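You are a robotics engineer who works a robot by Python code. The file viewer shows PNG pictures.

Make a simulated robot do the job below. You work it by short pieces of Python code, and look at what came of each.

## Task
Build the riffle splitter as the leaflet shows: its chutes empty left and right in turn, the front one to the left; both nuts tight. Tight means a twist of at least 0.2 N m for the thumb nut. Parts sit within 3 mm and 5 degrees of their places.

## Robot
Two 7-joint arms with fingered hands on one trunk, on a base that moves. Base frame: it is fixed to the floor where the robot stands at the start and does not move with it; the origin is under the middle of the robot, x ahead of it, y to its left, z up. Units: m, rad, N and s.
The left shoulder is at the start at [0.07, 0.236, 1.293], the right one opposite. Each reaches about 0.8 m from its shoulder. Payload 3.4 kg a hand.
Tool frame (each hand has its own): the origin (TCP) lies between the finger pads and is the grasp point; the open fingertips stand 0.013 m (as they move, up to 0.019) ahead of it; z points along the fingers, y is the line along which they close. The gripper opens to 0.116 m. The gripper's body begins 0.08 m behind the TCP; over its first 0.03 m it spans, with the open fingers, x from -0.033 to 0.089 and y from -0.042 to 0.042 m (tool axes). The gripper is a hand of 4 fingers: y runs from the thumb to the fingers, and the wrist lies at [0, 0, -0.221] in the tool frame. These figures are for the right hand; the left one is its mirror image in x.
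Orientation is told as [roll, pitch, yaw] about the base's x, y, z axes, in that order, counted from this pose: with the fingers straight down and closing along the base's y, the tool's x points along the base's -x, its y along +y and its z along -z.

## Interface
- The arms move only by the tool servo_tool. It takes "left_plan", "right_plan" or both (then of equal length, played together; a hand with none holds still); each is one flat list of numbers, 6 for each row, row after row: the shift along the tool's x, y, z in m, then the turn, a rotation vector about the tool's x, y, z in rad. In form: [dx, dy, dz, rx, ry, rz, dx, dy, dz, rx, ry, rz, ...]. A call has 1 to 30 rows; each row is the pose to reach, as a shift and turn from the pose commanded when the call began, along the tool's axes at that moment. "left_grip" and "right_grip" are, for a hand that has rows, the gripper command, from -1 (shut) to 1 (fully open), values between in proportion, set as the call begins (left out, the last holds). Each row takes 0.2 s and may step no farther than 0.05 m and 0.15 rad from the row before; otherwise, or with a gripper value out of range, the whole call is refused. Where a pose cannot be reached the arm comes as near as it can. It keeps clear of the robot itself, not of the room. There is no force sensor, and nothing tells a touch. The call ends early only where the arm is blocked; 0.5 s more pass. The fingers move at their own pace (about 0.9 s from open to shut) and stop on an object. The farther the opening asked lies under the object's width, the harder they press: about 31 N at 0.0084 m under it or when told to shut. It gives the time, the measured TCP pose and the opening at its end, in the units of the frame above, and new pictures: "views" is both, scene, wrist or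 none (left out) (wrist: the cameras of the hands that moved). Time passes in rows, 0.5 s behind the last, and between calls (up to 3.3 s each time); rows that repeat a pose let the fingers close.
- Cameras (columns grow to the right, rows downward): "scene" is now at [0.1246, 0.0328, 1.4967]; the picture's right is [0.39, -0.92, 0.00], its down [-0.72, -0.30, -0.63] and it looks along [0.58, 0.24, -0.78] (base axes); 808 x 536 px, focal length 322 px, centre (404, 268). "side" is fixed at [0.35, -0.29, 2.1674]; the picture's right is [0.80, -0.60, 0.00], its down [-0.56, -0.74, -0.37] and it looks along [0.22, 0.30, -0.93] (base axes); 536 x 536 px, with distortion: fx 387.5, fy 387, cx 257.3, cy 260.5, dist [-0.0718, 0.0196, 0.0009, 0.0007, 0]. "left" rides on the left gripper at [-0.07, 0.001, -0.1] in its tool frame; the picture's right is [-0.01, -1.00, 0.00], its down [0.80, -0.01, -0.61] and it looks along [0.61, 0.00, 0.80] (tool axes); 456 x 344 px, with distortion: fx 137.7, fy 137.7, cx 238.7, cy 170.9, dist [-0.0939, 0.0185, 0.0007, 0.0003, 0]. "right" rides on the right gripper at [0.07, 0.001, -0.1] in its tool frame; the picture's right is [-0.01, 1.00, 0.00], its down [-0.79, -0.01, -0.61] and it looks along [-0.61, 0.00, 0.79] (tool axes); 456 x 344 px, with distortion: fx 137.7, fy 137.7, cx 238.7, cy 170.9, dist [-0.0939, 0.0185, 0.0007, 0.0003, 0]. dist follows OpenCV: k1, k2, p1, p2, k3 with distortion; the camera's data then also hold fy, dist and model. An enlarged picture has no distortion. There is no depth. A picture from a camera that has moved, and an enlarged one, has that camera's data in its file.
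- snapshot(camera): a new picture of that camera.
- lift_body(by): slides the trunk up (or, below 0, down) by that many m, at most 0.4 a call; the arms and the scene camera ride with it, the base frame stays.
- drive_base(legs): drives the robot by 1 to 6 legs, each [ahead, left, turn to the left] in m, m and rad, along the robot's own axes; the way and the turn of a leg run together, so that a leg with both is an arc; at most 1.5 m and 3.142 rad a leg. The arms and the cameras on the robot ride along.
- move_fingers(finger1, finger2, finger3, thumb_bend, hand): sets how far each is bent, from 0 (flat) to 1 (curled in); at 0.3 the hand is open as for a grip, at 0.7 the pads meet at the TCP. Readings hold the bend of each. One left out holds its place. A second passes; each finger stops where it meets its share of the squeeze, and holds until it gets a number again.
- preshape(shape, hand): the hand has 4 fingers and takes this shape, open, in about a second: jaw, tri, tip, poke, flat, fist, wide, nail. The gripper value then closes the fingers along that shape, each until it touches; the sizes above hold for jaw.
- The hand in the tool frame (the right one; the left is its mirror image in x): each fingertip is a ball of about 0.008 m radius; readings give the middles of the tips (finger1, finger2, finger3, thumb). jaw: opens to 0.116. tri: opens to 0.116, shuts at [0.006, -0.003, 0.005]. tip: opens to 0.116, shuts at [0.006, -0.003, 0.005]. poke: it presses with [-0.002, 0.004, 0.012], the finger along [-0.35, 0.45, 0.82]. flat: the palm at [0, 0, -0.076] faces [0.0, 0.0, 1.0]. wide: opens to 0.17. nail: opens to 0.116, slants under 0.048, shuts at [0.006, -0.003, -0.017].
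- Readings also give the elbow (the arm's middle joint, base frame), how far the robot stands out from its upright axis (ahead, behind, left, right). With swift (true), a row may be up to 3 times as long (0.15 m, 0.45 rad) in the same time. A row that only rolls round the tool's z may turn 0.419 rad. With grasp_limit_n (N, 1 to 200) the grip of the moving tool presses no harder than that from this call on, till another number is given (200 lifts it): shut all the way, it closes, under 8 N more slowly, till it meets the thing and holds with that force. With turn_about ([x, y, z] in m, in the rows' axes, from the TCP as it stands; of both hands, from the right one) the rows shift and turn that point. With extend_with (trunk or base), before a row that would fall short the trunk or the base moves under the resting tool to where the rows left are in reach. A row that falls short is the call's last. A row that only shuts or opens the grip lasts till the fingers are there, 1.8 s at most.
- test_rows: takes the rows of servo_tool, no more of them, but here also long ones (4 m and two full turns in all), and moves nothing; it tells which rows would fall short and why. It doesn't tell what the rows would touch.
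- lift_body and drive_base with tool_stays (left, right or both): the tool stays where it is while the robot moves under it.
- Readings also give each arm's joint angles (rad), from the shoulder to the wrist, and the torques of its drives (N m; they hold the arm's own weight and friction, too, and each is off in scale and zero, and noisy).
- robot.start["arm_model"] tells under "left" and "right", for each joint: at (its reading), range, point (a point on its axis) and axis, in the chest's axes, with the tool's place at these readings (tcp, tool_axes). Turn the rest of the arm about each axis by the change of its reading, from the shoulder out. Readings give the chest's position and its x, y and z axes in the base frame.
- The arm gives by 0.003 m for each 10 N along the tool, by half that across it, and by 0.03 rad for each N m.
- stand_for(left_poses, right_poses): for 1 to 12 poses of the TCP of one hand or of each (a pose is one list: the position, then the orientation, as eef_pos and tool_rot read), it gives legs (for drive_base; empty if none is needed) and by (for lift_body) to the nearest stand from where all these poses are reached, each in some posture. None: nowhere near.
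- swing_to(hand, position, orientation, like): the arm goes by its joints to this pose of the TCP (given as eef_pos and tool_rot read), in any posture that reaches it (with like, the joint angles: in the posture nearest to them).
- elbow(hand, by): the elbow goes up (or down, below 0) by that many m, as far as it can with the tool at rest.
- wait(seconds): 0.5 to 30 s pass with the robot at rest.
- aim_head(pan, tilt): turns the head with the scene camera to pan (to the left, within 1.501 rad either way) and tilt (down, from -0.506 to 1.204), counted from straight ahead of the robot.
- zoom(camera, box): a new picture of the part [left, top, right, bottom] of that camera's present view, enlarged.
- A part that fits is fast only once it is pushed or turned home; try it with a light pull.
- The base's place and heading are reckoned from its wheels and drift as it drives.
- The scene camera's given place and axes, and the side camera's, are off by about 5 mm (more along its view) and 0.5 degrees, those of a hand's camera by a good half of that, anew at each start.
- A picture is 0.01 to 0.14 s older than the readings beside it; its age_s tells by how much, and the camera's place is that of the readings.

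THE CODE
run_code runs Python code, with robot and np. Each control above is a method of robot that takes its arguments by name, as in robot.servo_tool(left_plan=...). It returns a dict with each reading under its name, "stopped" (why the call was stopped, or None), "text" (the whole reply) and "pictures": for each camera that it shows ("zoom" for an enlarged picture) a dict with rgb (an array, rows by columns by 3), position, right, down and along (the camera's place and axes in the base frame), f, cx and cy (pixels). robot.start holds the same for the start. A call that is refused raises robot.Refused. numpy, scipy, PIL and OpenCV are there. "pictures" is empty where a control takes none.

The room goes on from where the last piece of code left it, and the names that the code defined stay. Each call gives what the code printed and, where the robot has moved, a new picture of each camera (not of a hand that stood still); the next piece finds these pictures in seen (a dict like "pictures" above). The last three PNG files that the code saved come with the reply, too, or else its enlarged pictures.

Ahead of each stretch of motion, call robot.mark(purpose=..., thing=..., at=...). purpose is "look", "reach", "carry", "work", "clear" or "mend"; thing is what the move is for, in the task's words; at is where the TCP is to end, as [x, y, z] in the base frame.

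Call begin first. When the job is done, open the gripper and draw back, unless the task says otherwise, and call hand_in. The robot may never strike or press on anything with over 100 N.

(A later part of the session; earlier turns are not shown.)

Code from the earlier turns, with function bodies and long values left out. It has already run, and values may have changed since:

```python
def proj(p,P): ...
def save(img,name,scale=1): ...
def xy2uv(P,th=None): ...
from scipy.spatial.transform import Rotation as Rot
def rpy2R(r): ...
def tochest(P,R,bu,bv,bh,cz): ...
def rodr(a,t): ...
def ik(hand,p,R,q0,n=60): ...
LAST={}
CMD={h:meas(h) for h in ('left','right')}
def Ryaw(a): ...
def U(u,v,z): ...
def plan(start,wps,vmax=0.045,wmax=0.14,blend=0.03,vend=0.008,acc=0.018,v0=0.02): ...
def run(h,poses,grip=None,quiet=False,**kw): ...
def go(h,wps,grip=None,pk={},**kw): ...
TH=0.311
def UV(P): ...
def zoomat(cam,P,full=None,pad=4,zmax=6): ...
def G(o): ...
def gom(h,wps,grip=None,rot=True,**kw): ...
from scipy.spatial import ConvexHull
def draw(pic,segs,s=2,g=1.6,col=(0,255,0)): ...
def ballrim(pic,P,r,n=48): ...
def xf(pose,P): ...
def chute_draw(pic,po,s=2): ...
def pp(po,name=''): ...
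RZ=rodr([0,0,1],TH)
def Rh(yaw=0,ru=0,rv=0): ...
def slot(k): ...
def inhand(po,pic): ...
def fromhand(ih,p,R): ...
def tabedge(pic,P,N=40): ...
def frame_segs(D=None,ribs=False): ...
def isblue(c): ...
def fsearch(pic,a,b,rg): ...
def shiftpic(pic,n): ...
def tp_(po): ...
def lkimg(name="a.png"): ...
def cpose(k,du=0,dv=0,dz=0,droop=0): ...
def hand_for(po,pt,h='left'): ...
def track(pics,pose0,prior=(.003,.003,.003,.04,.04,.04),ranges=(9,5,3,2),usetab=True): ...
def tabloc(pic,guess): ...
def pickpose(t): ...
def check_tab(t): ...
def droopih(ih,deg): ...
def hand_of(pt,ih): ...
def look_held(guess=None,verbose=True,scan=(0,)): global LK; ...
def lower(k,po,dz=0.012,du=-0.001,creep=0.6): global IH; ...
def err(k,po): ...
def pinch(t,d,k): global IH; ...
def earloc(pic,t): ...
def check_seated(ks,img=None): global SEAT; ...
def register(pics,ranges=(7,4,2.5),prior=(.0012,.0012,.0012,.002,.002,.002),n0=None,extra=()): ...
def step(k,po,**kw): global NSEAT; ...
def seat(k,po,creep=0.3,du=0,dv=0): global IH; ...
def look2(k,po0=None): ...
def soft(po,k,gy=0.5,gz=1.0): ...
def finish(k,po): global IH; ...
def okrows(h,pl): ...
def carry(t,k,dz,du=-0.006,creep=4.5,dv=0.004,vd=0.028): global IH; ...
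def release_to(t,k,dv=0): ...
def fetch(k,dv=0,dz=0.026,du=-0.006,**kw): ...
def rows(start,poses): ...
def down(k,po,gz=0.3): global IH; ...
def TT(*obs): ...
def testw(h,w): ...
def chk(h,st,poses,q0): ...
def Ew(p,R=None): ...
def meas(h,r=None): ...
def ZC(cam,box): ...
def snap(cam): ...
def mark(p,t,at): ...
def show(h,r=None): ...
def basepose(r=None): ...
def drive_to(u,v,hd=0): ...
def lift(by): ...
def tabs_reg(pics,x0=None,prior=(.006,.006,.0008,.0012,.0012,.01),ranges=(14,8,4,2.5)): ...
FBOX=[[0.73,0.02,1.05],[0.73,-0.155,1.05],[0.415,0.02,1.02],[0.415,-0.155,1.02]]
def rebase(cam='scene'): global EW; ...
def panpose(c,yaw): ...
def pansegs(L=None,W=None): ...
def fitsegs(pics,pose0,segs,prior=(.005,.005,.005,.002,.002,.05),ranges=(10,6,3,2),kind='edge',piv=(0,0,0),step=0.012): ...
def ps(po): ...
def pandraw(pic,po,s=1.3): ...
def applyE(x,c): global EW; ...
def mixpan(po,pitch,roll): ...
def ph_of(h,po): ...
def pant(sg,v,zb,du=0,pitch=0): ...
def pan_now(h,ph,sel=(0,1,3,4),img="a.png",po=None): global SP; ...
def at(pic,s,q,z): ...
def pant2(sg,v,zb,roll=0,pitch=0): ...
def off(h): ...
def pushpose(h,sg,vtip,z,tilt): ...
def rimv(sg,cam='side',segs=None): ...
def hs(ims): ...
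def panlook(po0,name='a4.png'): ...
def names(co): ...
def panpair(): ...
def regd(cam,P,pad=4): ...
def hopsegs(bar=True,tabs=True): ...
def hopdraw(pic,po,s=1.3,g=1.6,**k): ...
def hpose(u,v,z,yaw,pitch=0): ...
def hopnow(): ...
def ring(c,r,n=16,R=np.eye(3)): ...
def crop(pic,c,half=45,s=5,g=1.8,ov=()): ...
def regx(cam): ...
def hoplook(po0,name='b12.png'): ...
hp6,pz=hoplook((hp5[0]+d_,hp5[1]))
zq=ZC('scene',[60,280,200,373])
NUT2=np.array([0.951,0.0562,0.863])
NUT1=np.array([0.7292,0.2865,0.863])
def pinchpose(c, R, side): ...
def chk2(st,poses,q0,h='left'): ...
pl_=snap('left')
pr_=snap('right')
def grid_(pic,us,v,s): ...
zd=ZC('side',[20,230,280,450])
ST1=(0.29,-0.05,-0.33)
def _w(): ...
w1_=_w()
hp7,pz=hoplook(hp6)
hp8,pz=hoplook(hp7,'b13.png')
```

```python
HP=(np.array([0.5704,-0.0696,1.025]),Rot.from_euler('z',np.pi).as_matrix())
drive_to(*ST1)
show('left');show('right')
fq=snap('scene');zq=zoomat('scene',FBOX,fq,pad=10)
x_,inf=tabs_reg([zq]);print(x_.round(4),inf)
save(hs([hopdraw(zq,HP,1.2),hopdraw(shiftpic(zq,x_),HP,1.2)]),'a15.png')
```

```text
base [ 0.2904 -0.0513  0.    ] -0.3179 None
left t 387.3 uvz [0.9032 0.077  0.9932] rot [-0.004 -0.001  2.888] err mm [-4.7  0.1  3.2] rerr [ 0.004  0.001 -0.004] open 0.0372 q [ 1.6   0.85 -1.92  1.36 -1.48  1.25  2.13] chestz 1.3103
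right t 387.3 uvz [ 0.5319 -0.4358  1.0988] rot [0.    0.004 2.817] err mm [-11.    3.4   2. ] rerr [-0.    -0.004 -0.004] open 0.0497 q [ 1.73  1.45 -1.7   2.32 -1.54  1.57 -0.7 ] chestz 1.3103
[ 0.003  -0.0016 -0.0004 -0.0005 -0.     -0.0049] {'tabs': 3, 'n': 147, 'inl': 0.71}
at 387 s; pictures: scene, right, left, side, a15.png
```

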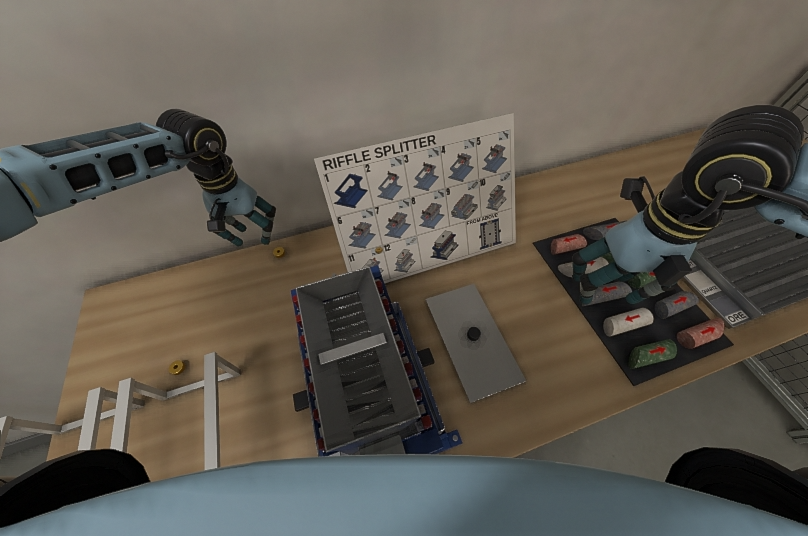

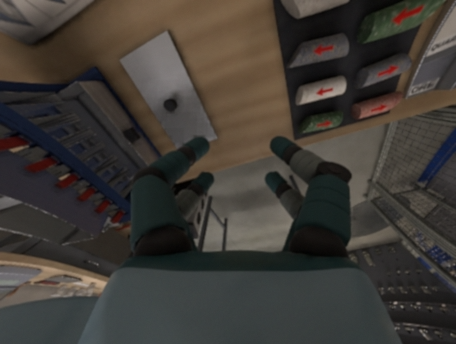

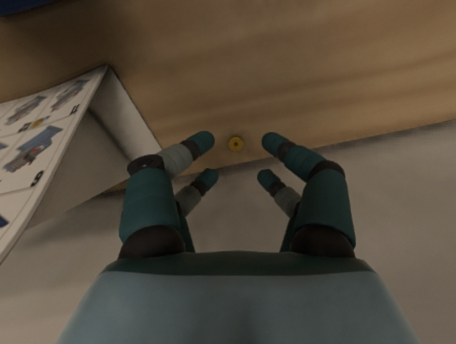

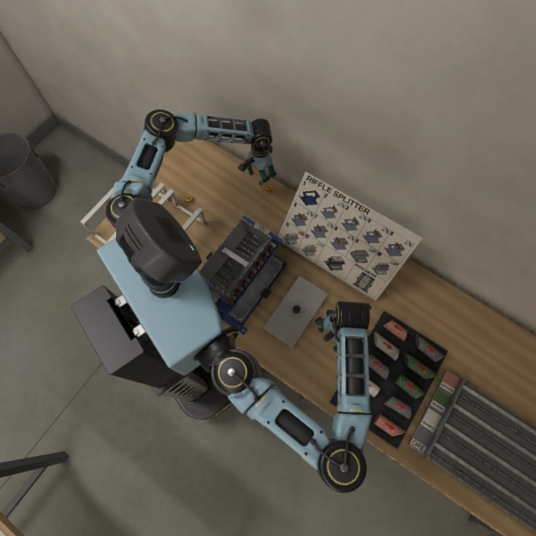

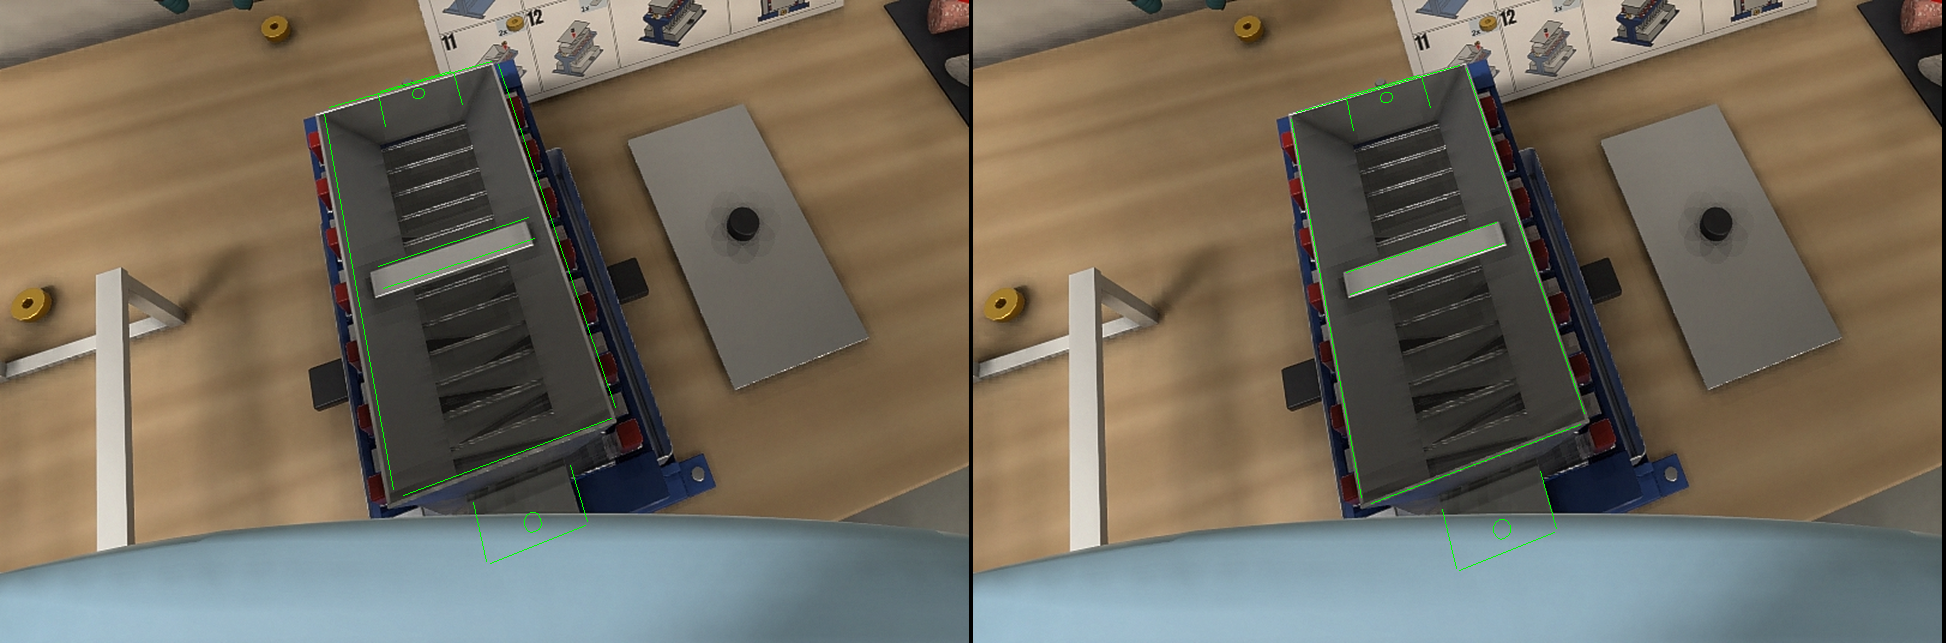

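```python
_=rebase()
import cv2
def brass(pic):
    I=pic['rgb'].astype(float);r,g,b=I[...,0],I[...,1],I[...,2]
    return ((r-b)/(r+b+8)>0.5)&(r>=g*0.98)&(r>20)
NR,NH=0.0119,0.013
def nutpts(c,R=np.eye(3),n=24):  # c: middle of the top face
    a=np.linspace(0,2*np.pi,n,endpoint=False);P=np.c_[NR*np.cos(a),NR*np.sin(a),0*a];return np.r_[P,P-[0,0,NH]]@R.T+c
def nutcont(pic,c):
    q=proj(pic,UV(nutpts(c)));ctr=q.mean(0);rad=np.linalg.norm(q-ctr,axis=1).max()
    M_=brass(pic).astype(np.uint8);yy,xx=np.mgrid[:M_.shape[0],:M_.shape[1]];M_[(xx-ctr[0])**2+(yy-ctr[1])**2>(1.6*rad+3)**2]=0
    M_=cv2.morphologyEx(M_,cv2.MORPH_OPEN,np.ones((3,3),np.uint8))
    cs,_=cv2.findContours(M_,cv2.RETR_EXTERNAL,cv2.CHAIN_APPROX_NONE)
    if not cs: return None
    C=max(cs,key=len)[:,0].astype(float);return C[::max(1,len(C)//120)],rad
def sdist(poly,P):
    H=ConvexHull(poly);return (P@H.equations[:,:2].T+H.equations[:,2]).max(1)
def nutfit(pics,c0,pz=0.001,tilt=1e-4,R0_=np.eye(3)):
    from scipy.optimize import least_squares as LS
    Cs=[nutcont(p,c0) for p in pics]
    def res(x):
        R=Rot.from_rotvec([x[3],x[4],0]).as_matrix()@R0_;o=[]
        for p,C in zip(pics,Cs):
            if C is None: continue
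            d=(sdist(proj(p,UV(nutpts(c0+x[:3],R))),C[0])+0.5)/C[1]*14;o.append(d/0.25)
        return np.concatenate(o+[x/np.array([.02,.02,pz,tilt,tilt])*3])
    s=LS(res,np.zeros(5),x_scale=[.001]*3+[.05]*2,loss='soft_l1');s=LS(res,s.x,x_scale=[.001]*3+[.05]*2,loss='cauchy')
    return c0+s.x[:3],s.x[3:],round(float((np.abs(s.fun[:-5])<1.5).mean()),2)
def nutsegs(c,R=np.eye(3)): return ring(c,NR,24,R)+ring(c-R@[0,0,NH],NR,24,R)+ring(c,0.0038,12,R)
def nutzoom(cam,c,pad=0.02):
    return zoomat(cam,[c+[a*pad,b*pad,-0.006] for a in(1,-1) for b in(1,-1)])
def nutshow(pic,c,R=np.eye(3),s=2,g=1.6): return draw(pic,nutsegs(c,R),s,g)
zl=nutzoom('left',NUT2);c_,t_,i_=nutfit([zl],NUT2,1e-4);print('wrist',c_,i_)
zq=nutzoom('scene',NUT2);print('scene',nutfit([zq],NUT2,1e-4))
YN=np.radians(165)
pg_=pinchpose([c_[0],c_[1],0.859],Ryaw(YN),+1)
def _w():
    o=off('left');w=[(pg_[0]+[0,0,0.065]+o,pg_[1],0.035),(pg_[0]+[0,0,0.028]+o,pg_[1],0.02)]
    okrows('left',plan(CMD['left'],w+[(pg_[0]+o,pg_[1])]));return w
mark('reach','thumb nut',pg_[0])
go('left',_w(),pk=dict(blend=0.04,vend=0.008))
zl=nutzoom('left',c_);c2_,t_,i_=nutfit([zl],c_,1e-4);print('wrist',c2_,i_)
save(nutshow(zl,c2_),'a16.png')
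```

```text
rebase [ 3.  -1.6 -0.6 -0.5 -0.1 -4.5] {'tabs': 3, 'n': 147, 'inl': 0.72}
wrist [0.9462 0.0575 0.8767] 0.68
scene (array([0.9516, 0.0568, 0.863 ]), array([-0.,  0.]), 0.52)
left t 388.9 uvz [0.9281 0.0616 0.8918] rot [-0.002 -0.001  2.875] err mm [-4.6 -0.7  3.5] rerr [ 0.002  0.001 -0.005] open 0.0372 q [ 1.36  0.63 -1.91  0.98 -1.45  1.09  1.98] chestz 1.3114
wrist [0.9491 0.0577 0.8702] 0.53
at 389 s; pictures: scene, left, side, a16.png
```

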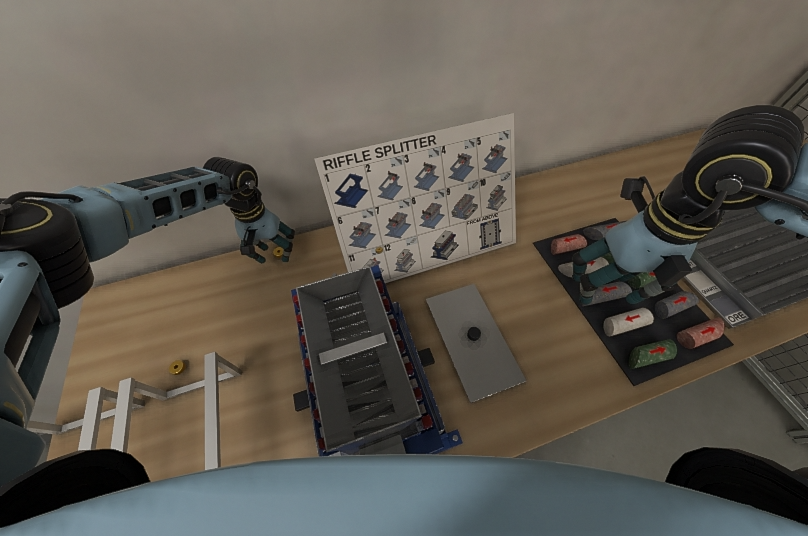

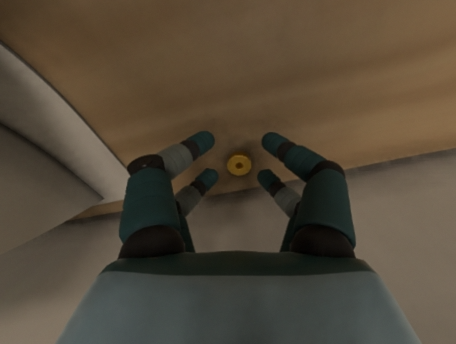

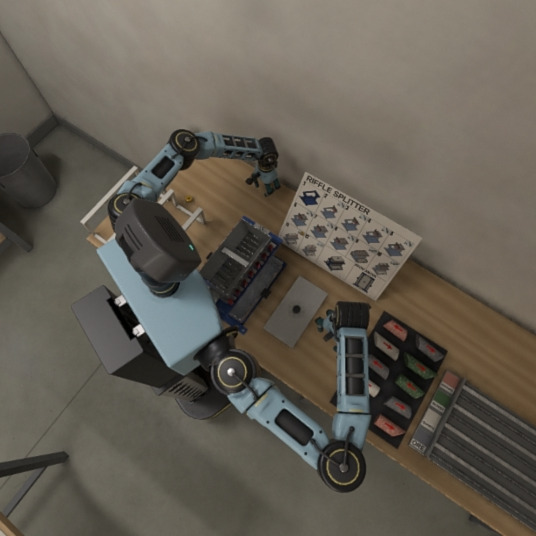

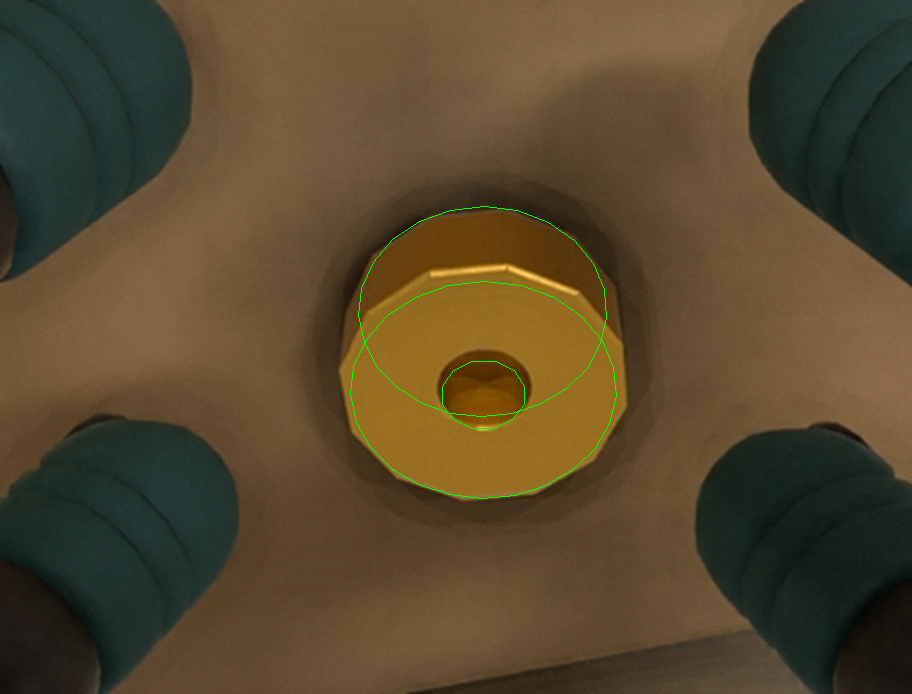

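```python
for z_ in(0.859,0.861,0.863):
    c=at(zl,2,(484,387),z_);e=[at(zl,2,q,z_) for q in[(339,371),(627,405),(470,266),(495,498),(437,387),(531,387)]]
    print(z_,c,[round(float(np.linalg.norm(x-c)),4) for x in e],'bottom near',np.linalg.norm((at(zl,2,(475,211),0.85)-c)[:2]).round(4))
zq=nutzoom('scene',NUT2);zd=nutzoom('side',NUT2);z1=nutzoom('scene',NUT1)
save(hs([crop(zq,NUT2,60,5,1.7),crop(zd,NUT2,60,5,1.7),crop(z1,NUT1,60,5,1.7)]),'b16.png')
```

```text
0.859 [0.956 0.056 0.859] [0.0142, 0.0142, 0.0138, 0.014, 0.0046, 0.0046] bottom near 0.0145
0.861 [0.9546 0.0564 0.861 ] [0.0139, 0.0141, 0.0136, 0.0138, 0.0045, 0.0045] bottom near 0.013
0.863 [0.9532 0.0567 0.863 ] [0.0137, 0.0138, 0.0134, 0.0136, 0.0044, 0.0045] bottom near 0.0116
at 389 s; pictures: b16.png
```

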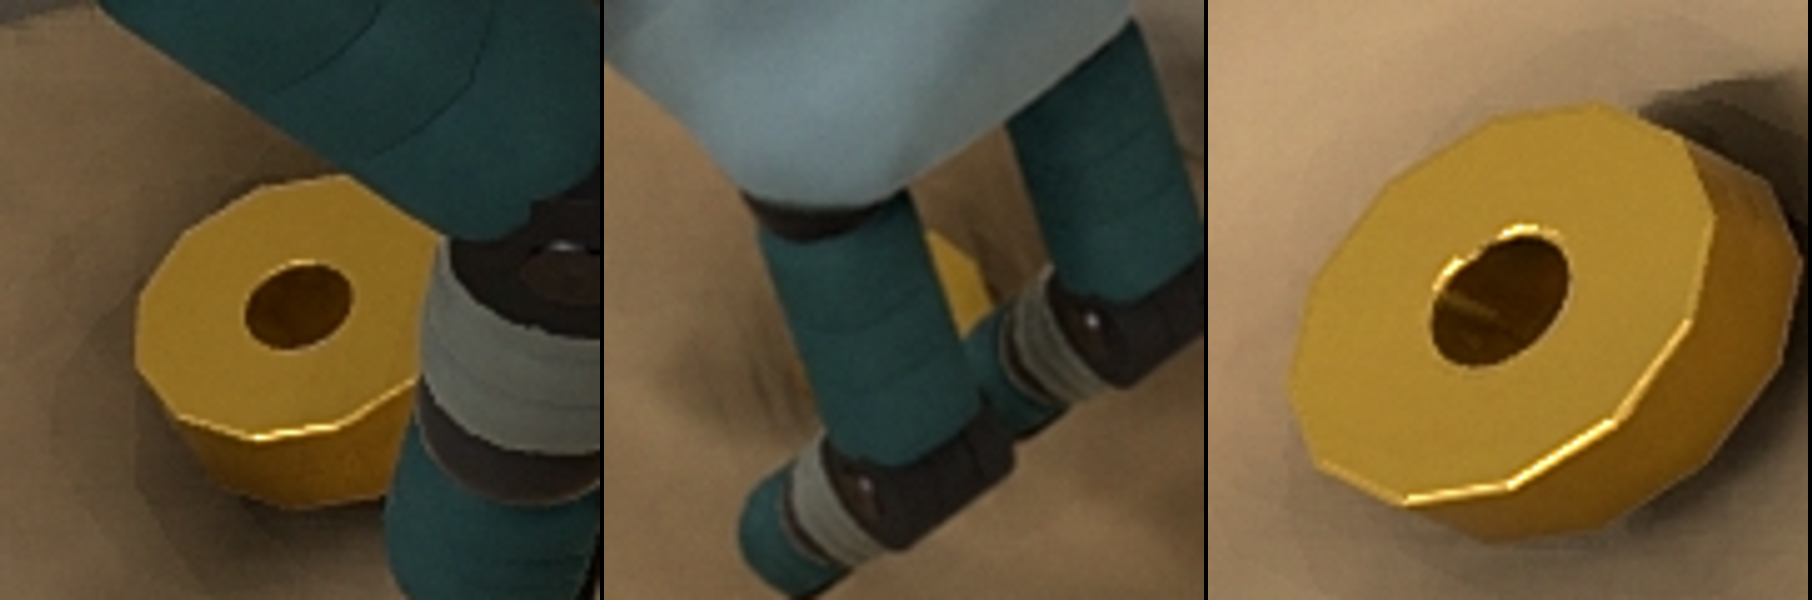

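```python
def uncrop(pic,c,half,s,px):
    q=proj(pic,UV([c]))[0];return (np.array(px,float)+.5)/s-.5+[int(round(q[0]))-half,int(round(q[1]))-half]
V_=[(1597,102),(1680,133),(1715,216),(1690,322),(1614,424),(1510,486),(1406,502),(1318,460),(1288,380),(1310,282),(1388,185),(1491,120)]
for z_ in(0.860,0.863):
    P_=np.array([at(z1,1,uncrop(z1,NUT1,60,5,(x-1208,y)),z_) for x,y in V_]);c=P_.mean(0);print(z_,c.round(4),np.linalg.norm(P_-c,axis=1).mean().round(5))
    for k_,b_ in((1,(1769,183)),(2,(1802,262)),(3,(1782,360)),(4,(1706,462))):
        print('   ',[ (zz,round(float(np.linalg.norm((at(z1,1,uncrop(z1,NUT1,60,5,(b_[0]-1208,b_[1])),zz)-P_[k_])[:2])),4)) for zz in np.round(z_-np.array([.009,.010,.011,.012,.013]),3)])
```

```text
0.86 [0.7311 0.2888 0.86  ] 0.01343
    [(np.float64(0.851), 0.0013), (np.float64(0.85), 0.0005), (np.float64(0.849), 0.0004), (np.float64(0.848), 0.001), (np.float64(0.847), 0.0018)]
    [(np.float64(0.851), 0.001), (np.float64(0.85), 0.0002), (np.float64(0.849), 0.0006), (np.float64(0.848), 0.0013), (np.float64(0.847), 0.0021)]
    [(np.float64(0.851), 0.0009), (np.float64(0.85), 0.0004), (np.float64(0.849), 0.0008), (np.float64(0.848), 0.0015), (np.float64(0.847), 0.0022)]
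    [(np.float64(0.851), 0.0008), (np.float64(0.85), 0.0003), (np.float64(0.849), 0.0008), (np.float64(0.848), 0.0016), (np.float64(0.847), 0.0022)]
0.863 [0.7295 0.287  0.863 ] 0.01335
    [(np.float64(0.854), 0.0012), (np.float64(0.853), 0.0004), (np.float64(0.852), 0.0004), (np.float64(0.851), 0.0011), (np.float64(0.85), 0.0019)]
    [(np.float64(0.854), 0.0009), (np.float64(0.853), 0.0002), (np.float64(0.852), 0.0006), (np.float64(0.851), 0.0013), (np.float64(0.85), 0.0021)]
    [(np.float64(0.854), 0.0009), (np.float64(0.853), 0.0004), (np.float64(0.852), 0.0008), (np.float64(0.851), 0.0015), (np.float64(0.85), 0.0022)]
    [(np.float64(0.854), 0.0009), (np.float64(0.853), 0.0002), (np.float64(0.852), 0.0007), (np.float64(0.851), 0.0015), (np.float64(0.85), 0.0022)]
at 389 s; pictures: none, as the robot has not moved
```

```python
NR,NH=0.0132,0.0103
def nutfit(pics,c0,pz=0.001,tilt=1e-4,R0_=np.eye(3)):
    from scipy.optimize import least_squares as LS
    Cs=[nutcont(p,c0) for p in pics];pr=np.array([.02,.02,pz,tilt,tilt])
    def dat(x):
        R=Rot.from_rotvec([x[3],x[4],0]).as_matrix()@R0_
        return np.concatenate([(sdist(proj(p,UV(nutpts(c0+x[:3],R))),C[0])+0.5)/C[1]*14/0.25 for p,C in zip(pics,Cs) if C is not None])
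    x=np.zeros(5)
    for sc in(4,2,1,1):
        w=1/np.sqrt(1+(dat(x)/sc)**2)
        x=LS(lambda x:np.r_[dat(x)*w*0.3,x/pr],x,x_scale=[.001]*3+[.05]*2).x
    return c0+x[:3],x[3:],round(float((np.abs(dat(x))<1.5).mean()),2)
print(nutfit([zl],np.array([0.953,0.0567,0.863]),1e-5),nutfit([zl],np.array([0.953,0.0567,0.863]),1e-2),nutfit([z1],NUT1,1e-5))
pg_=pinchpose([0.9528,0.0567,0.8586],Ryaw(YN),+1)
mark('reach','thumb nut',pg_[0])
gom('left',[(pg_[0],pg_[1],0.012)],pk=dict(v0=0.008,vend=0.003))
print(xy2uv(meas('left')[0]-pg_[0]),LAST['left_fingertips'])
zl=nutzoom('left',NUT2,0.025);zq=nutzoom('scene',NUT2)
c3_,_,i_=nutfit([zl],np.array([0.953,0.0567,0.863]),1e-2);print(c3_,i_,ph_of('left',(c3_,np.eye(3)))[0])
save(nutshow(zl,c3_),'a16.png');save(crop(zq,NUT2,110,4,1.8),'b16.png')
```

```text
(array([0.9533, 0.0567, 0.863 ]), array([0., 0.]), 0.97) (array([0.9534, 0.0567, 0.8629]), array([0., 0.]), 0.97) (array([0.7297, 0.287 , 0.863 ]), array([-0.,  0.]), 0.35)
left t 390.0 uvz [0.933  0.0603 0.8637] rot [ 0.    -0.001  2.875] err mm [-6.3 -1.9  4.1] rerr [ 0.002  0.002 -0.01 ] open 0.0374 q [ 1.28  0.55 -1.89  0.81 -1.43  1.06  1.9 ] chestz 1.3116
[-0.0017 -0.0012  0.0006] [[-0.0193, 0.0259, 0.0044], [0.0191, 0.0255, 0.0044], [0.019, -0.0268, 0.0041], [-0.018, -0.0268, 0.0043]]
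[0.9527 0.0553 0.864 ] 0.92 [ 0.0204 -0.0003 -0.0003]
at 390 s; pictures: scene, left, side, a16.png, b16.png
```

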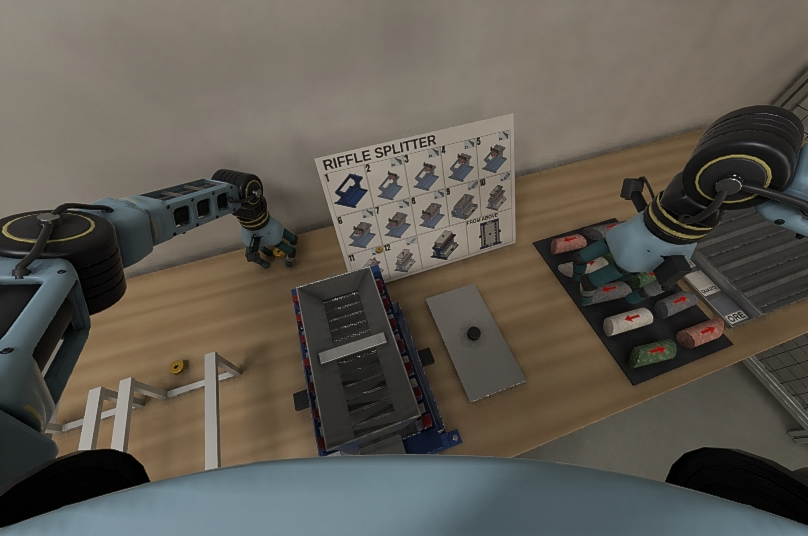

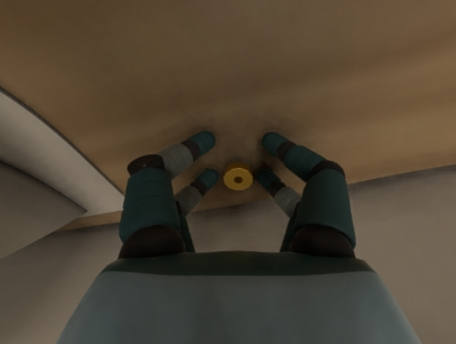

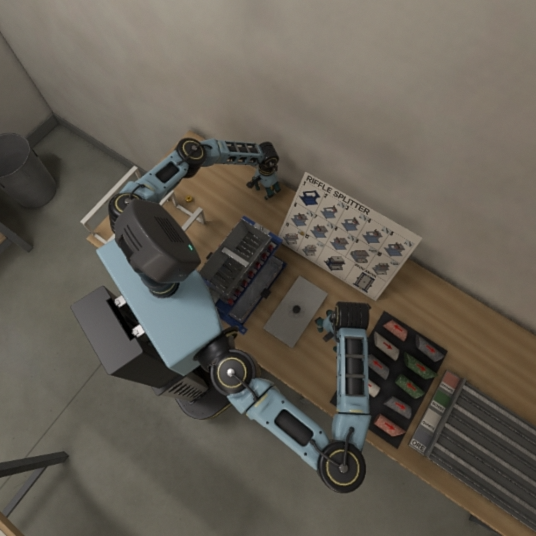

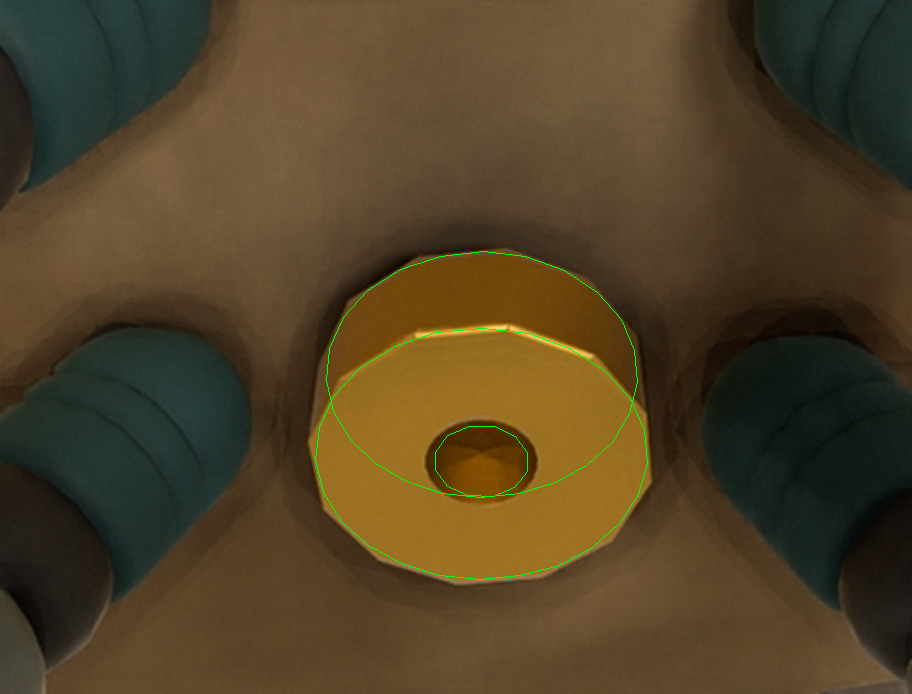

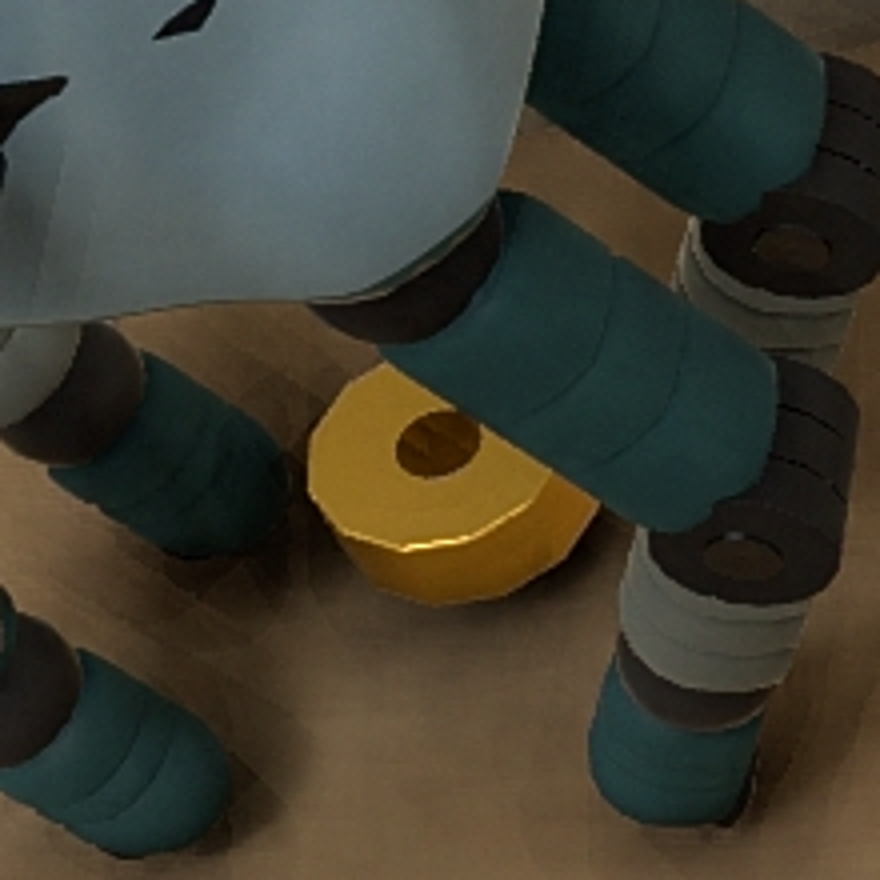

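```python
run('left',[CMD['left']],grip=-1)
print(LAST['left_fingertips'],LAST['left_bend'])
mark('carry','thumb nut',U(0.731,-0.0686,1.06))
go('left',[(CMD['left'][0]+RZ@[-0.005,0,0.045],CMD['left'][1],0.02)],pk=dict(v0=0.005,vend=0.015))
def nutinhand(h='left',guess=(0.0195,0,0),name='a16.png'):
    p,R=meas(h);c0=xy2uv(p+R@guess);Rn=RZ.T@R@np.diag([-1.,1,-1])
    zl=nutzoom(h,c0,0.025);c,t,i=nutfit([zl],c0,3e-3,0.2,Rn);Rn=Rot.from_rotvec([t[0],t[1],0]).as_matrix()@Rn
    ih=ph_of(h,(c,Rn));print('nut',c.round(4),'axis',Rn[:,2].round(3),i,'in hand',ih[0].round(4),ih[1][:,2].round(3))
    save(nutshow(zl,c,Rn),name);return ih,zl
NIH,zl=nutinhand()
print(LAST['left_fingertips'])
c_=xy2uv(meas('left')[0]+meas('left')[1]@NIH[0])
save(hs([crop(nutzoom('scene',c_),c_,110,4,1.8),crop(nutzoom('side',c_),c_,80,5,1.8)]),'b16.png')
```

```text
left t 390.9 uvz [0.9324 0.06   0.8637] rot [ 0.004 -0.     2.877] err mm [-6.8 -2.3  4.1] rerr [-0.002  0.001 -0.008] open 0.0202 q [ 1.28  0.55 -1.88  0.81 -1.42  1.06  1.9 ] chestz 1.3116
[[-0.0192, 0.0213, 0.0048], [0.0192, 0.0195, 0.0052], [0.0186, -0.02, 0.005], [-0.0174, -0.0156, 0.0038]] [0.61, 0.63, 0.62, 0.64]
left t 392.5 uvz [0.9285 0.0615 0.9072] rot [-0.001  0.001  2.886] err mm [-5.8 -0.8  2.6] rerr [0.003 0.    0.001] open 0.0 q [ 1.39  0.66 -1.9   1.03 -1.47  1.12  2.01] chestz 1.3109
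nut [0.9463 0.0564 0.9072] axis [-0.002  0.002  1.   ] 0.02 in hand [0.0185 0.0003 0.    ] [-0.002 -0.002 -1.   ]
[[-0.0192, 0.0081, 0.0064], [0.0189, 0.0117, 0.0048], [0.0189, -0.0157, 0.005], [-0.0173, -0.0056, 0.0068]]
at 393 s; pictures: scene, left, side, a16.png, b16.png
```

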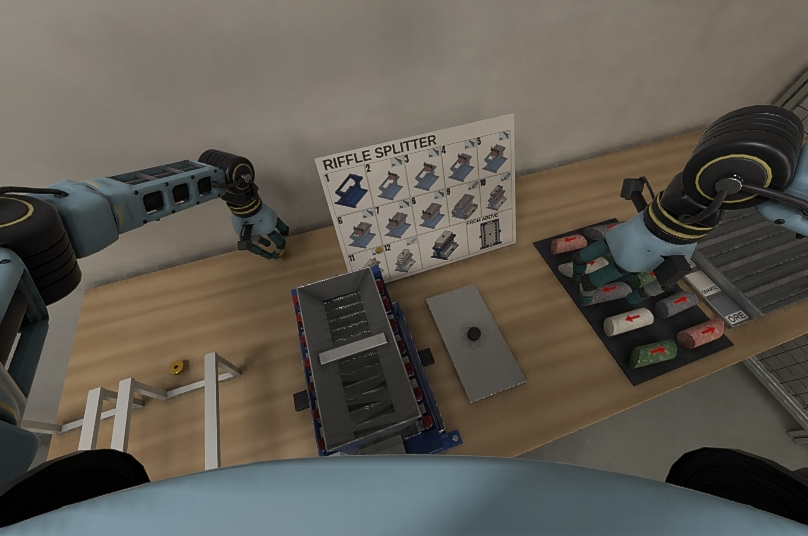

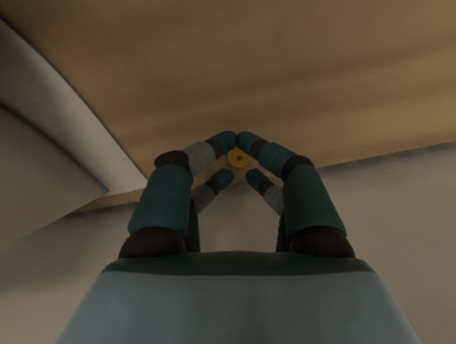

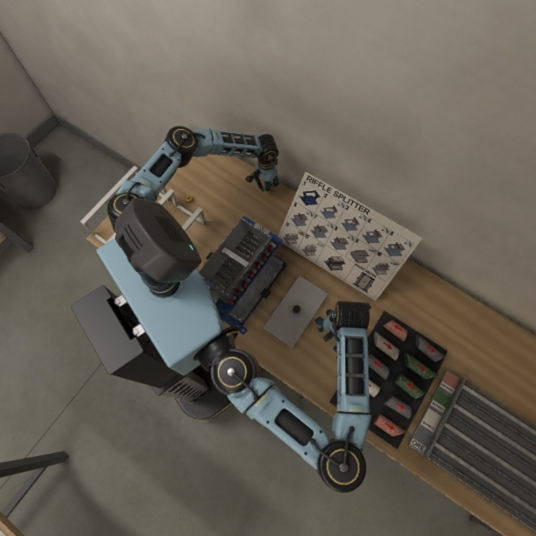

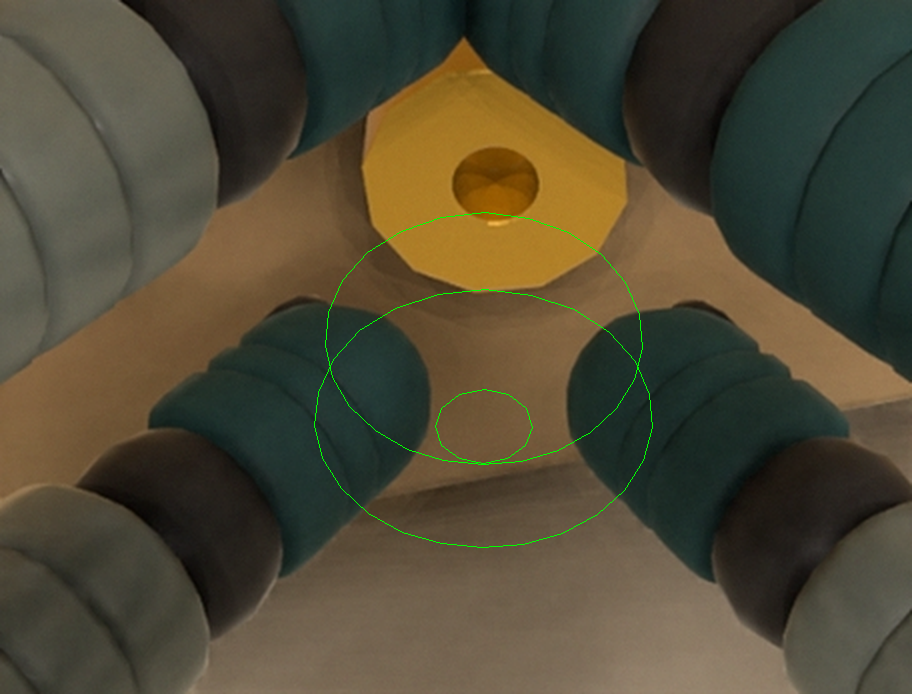

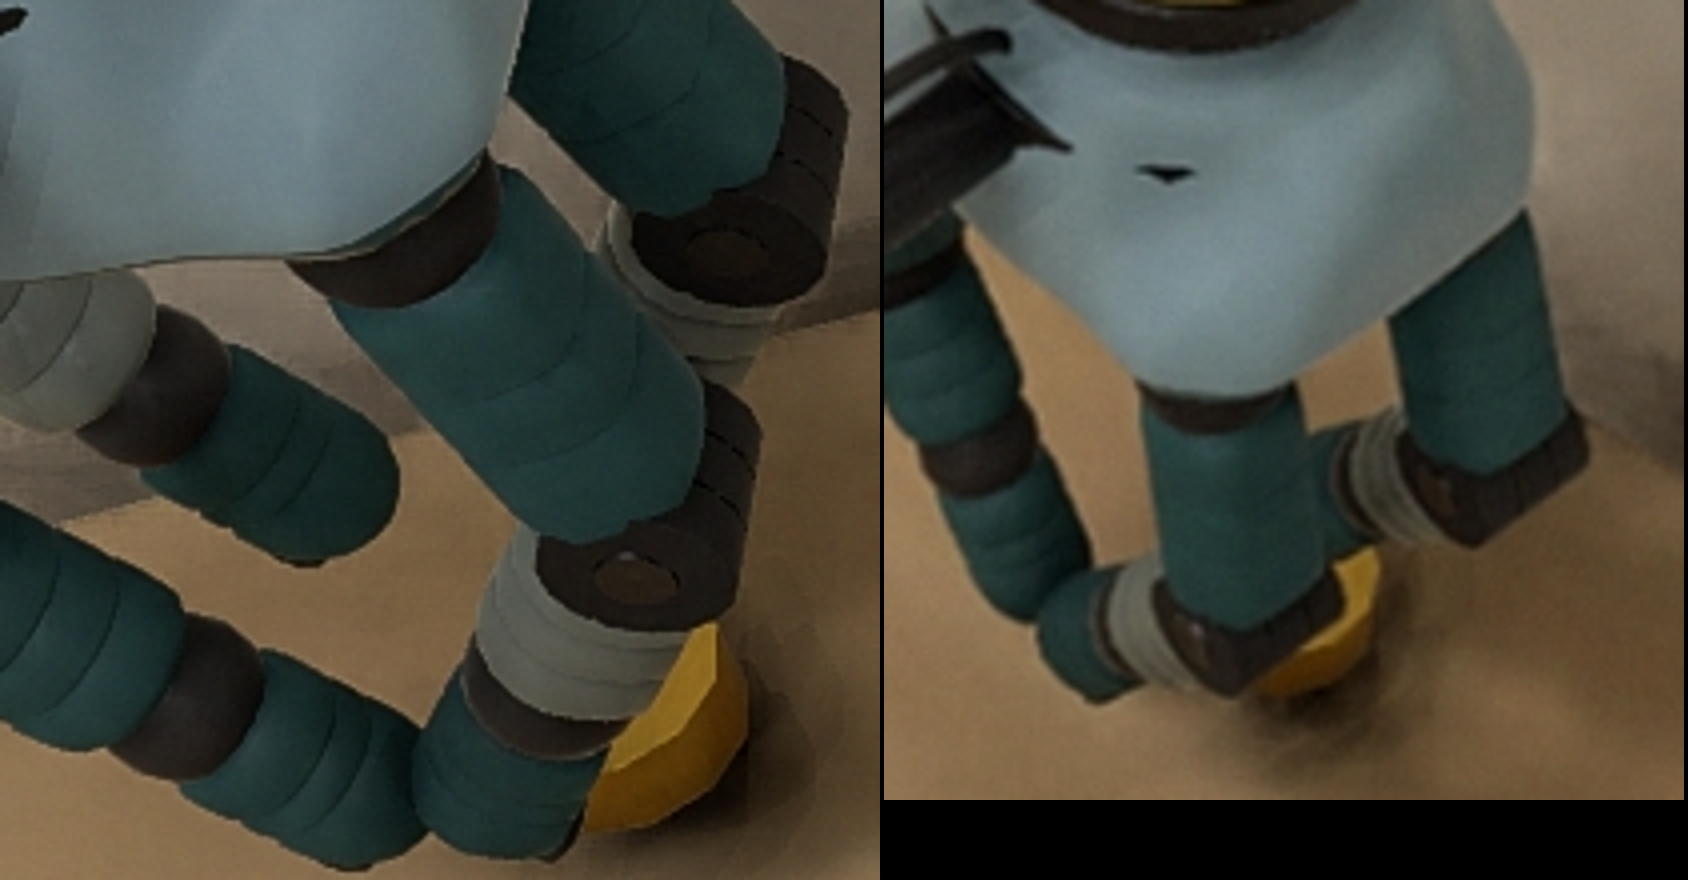

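```python
r_=robot.snapshot(camera='left')
print({k:v for k,v in r_.items() if k in('time','left_opening','left_bend','left_fingertips','left_shape')})
print(r_['text'][:600])
zl=nutzoom('left',NUT2,0.03)
for z_ in(0.857,0.860,0.863,0.866): print(z_,nutfit([zl],np.array([0.953,0.0560,z_]),1e-5))
c_=np.array([0.953,0.056,0.863])
save(nutshow(zl,c_),'a16.png')
```

```text
{}
taken
0.857 (array([0.9561, 0.055 , 0.857 ]), array([0., 0.]), 0.47)
0.86 (array([0.9539, 0.0557, 0.86  ]), array([0., 0.]), 0.57)
0.863 (array([0.9518, 0.0562, 0.863 ]), array([0., 0.]), 0.59)
0.866 (array([0.953 , 0.0559, 0.866 ]), array([-0.,  0.]), 0.21)
at 393 s; pictures: a16.png
```

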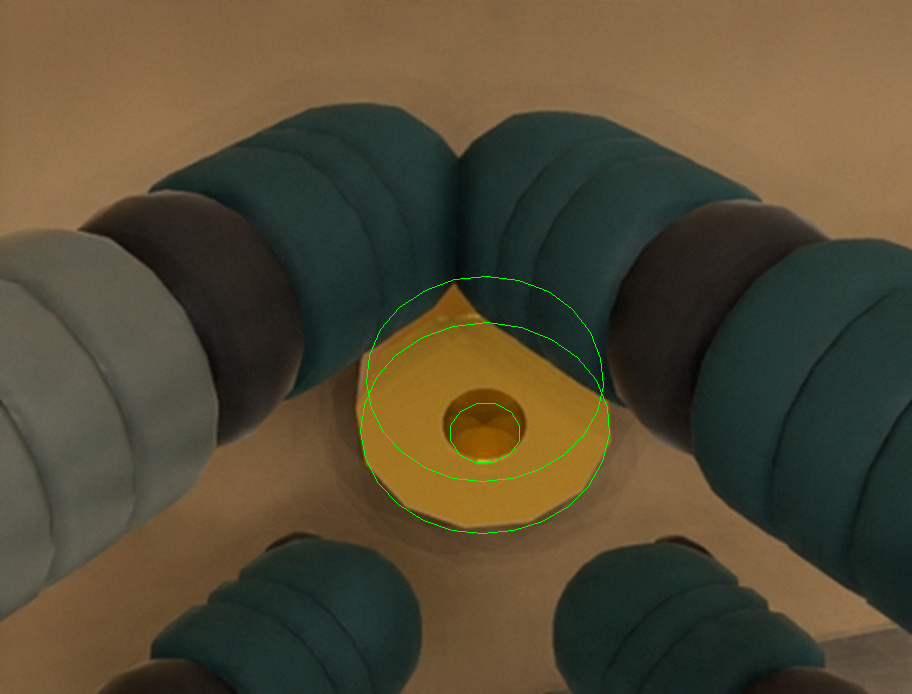

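```python
def tipsw(h='left',r=None):
    r=r or LAST;p,R=meas(h,r);return np.array([xy2uv(p+R@np.array(t)) for t in r[h+'_fingertips']])
def ballsegs(pic,c,r=0.008):
    P=np.array([xy2uv(x) for x in ballrim(pic,U(*c),r)]);return list(zip(P,np.roll(P,1,0)))
Rg_=RZ@rpy2R([0,-0.001,2.875]);pg0_=U(0.933,0.0603,0.8637)
T_=[xy2uv(pg0_+Rg_@np.array(t)) for t in [[-0.0193, 0.0259, 0.0044], [0.0191, 0.0255, 0.0044], [0.019, -0.0268, 0.0041], [-0.018, -0.0268, 0.0043]]]
cn_=np.array([0.9527,0.0556,0.863])
a_=crop(zq,NUT2,110,4,2.2,[(sum([ballsegs(zq,t) for t in T_],[]),(255,255,0)),(nutsegs(cn_),(0,255,0))])
zq2=nutzoom('scene',NUT2+[0,0,0.02]);T2_=tipsw()
b_=crop(zq2,NUT2+[0,0,0.02],110,4,2.2,[(sum([ballsegs(zq2,t) for t in T2_],[]),(255,255,0)),(nutsegs(cn_),(0,255,0))])
save(hs([a_,b_]),'a17.png')
zl2=ZC('left',[185,110,290,215])
save(draw(zl2,sum([ballsegs(zl2,t) for t in T2_],[]),2.2,1.8,(255,255,0)),'b17.png')
```

```text
at 393 s; pictures: a17.png, b17.png
```

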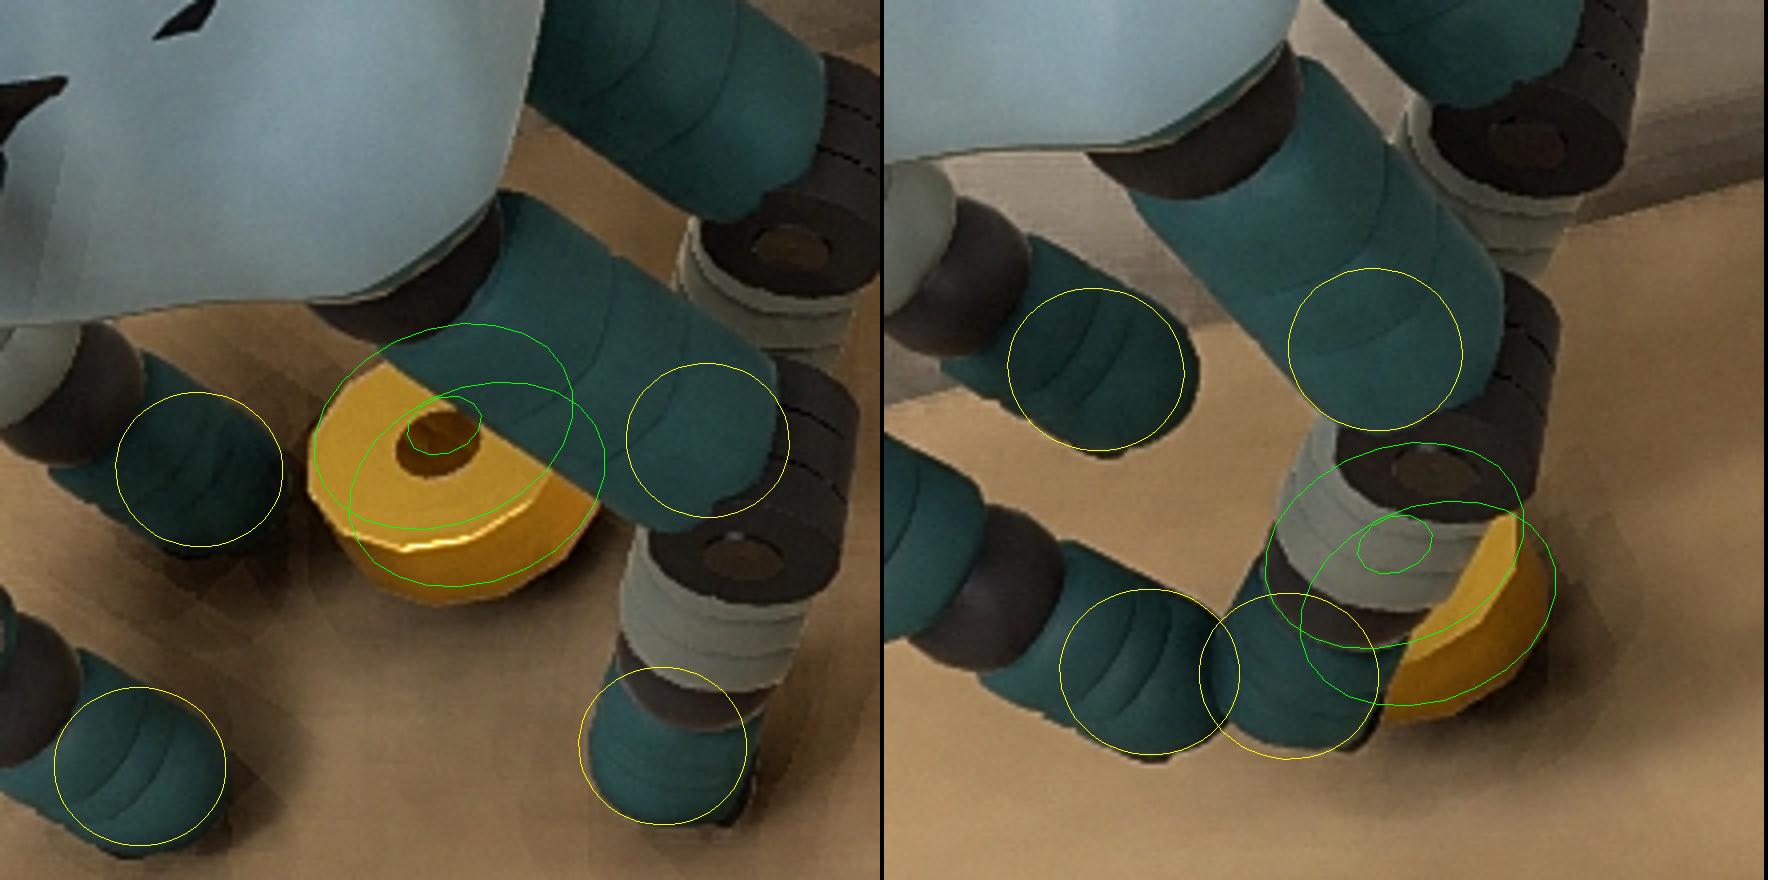

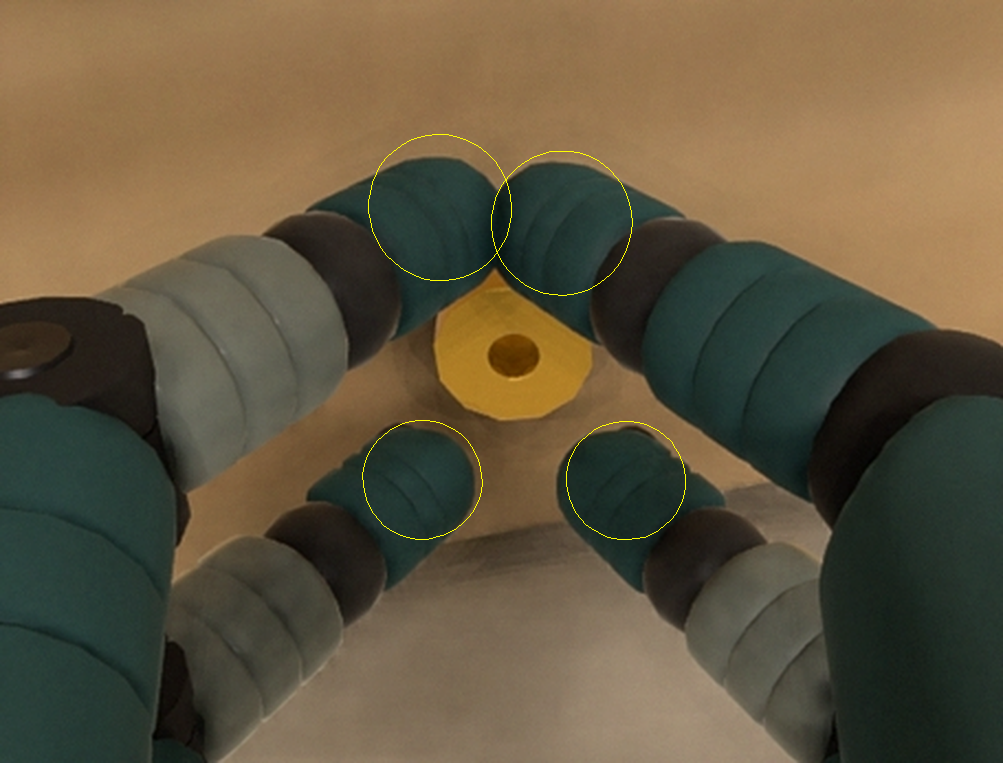

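```python
cc_=NUT2+[-0.01,0,0.025]
zd2=nutzoom('side',cc_);zq2=nutzoom('scene',cc_)
ov=lambda p:[(sum([ballsegs(p,t) for t in T2_],[]),(255,255,0)),(nutsegs(cn_),(0,255,0))]
save(hs([crop(zd2,cc_,65,8,2.4,ov(zd2)),crop(zd2,cc_,65,8,2.4)]),'a18.png')
print(T2_.round(4))
# earlier pictures of the far nut, against the table: hand camera at the hopper
z1=nutzoom('scene',NUT1);zd1=nutzoom('side',NUT1)
save(hs([crop(z1,NUT1,60,7,1.9,[(nutsegs(NUT1),(0,255,0))]),crop(zd1,NUT1,42,10,1.9,[(nutsegs(NUT1),(0,255,0))])]),'b18.png')
```

```text
[[0.9079 0.0585 0.9008]
 [0.9438 0.0454 0.9024]
 [0.9508 0.0719 0.9022]
 [0.9132 0.0713 0.9004]]
at 393 s; pictures: b18.png
```

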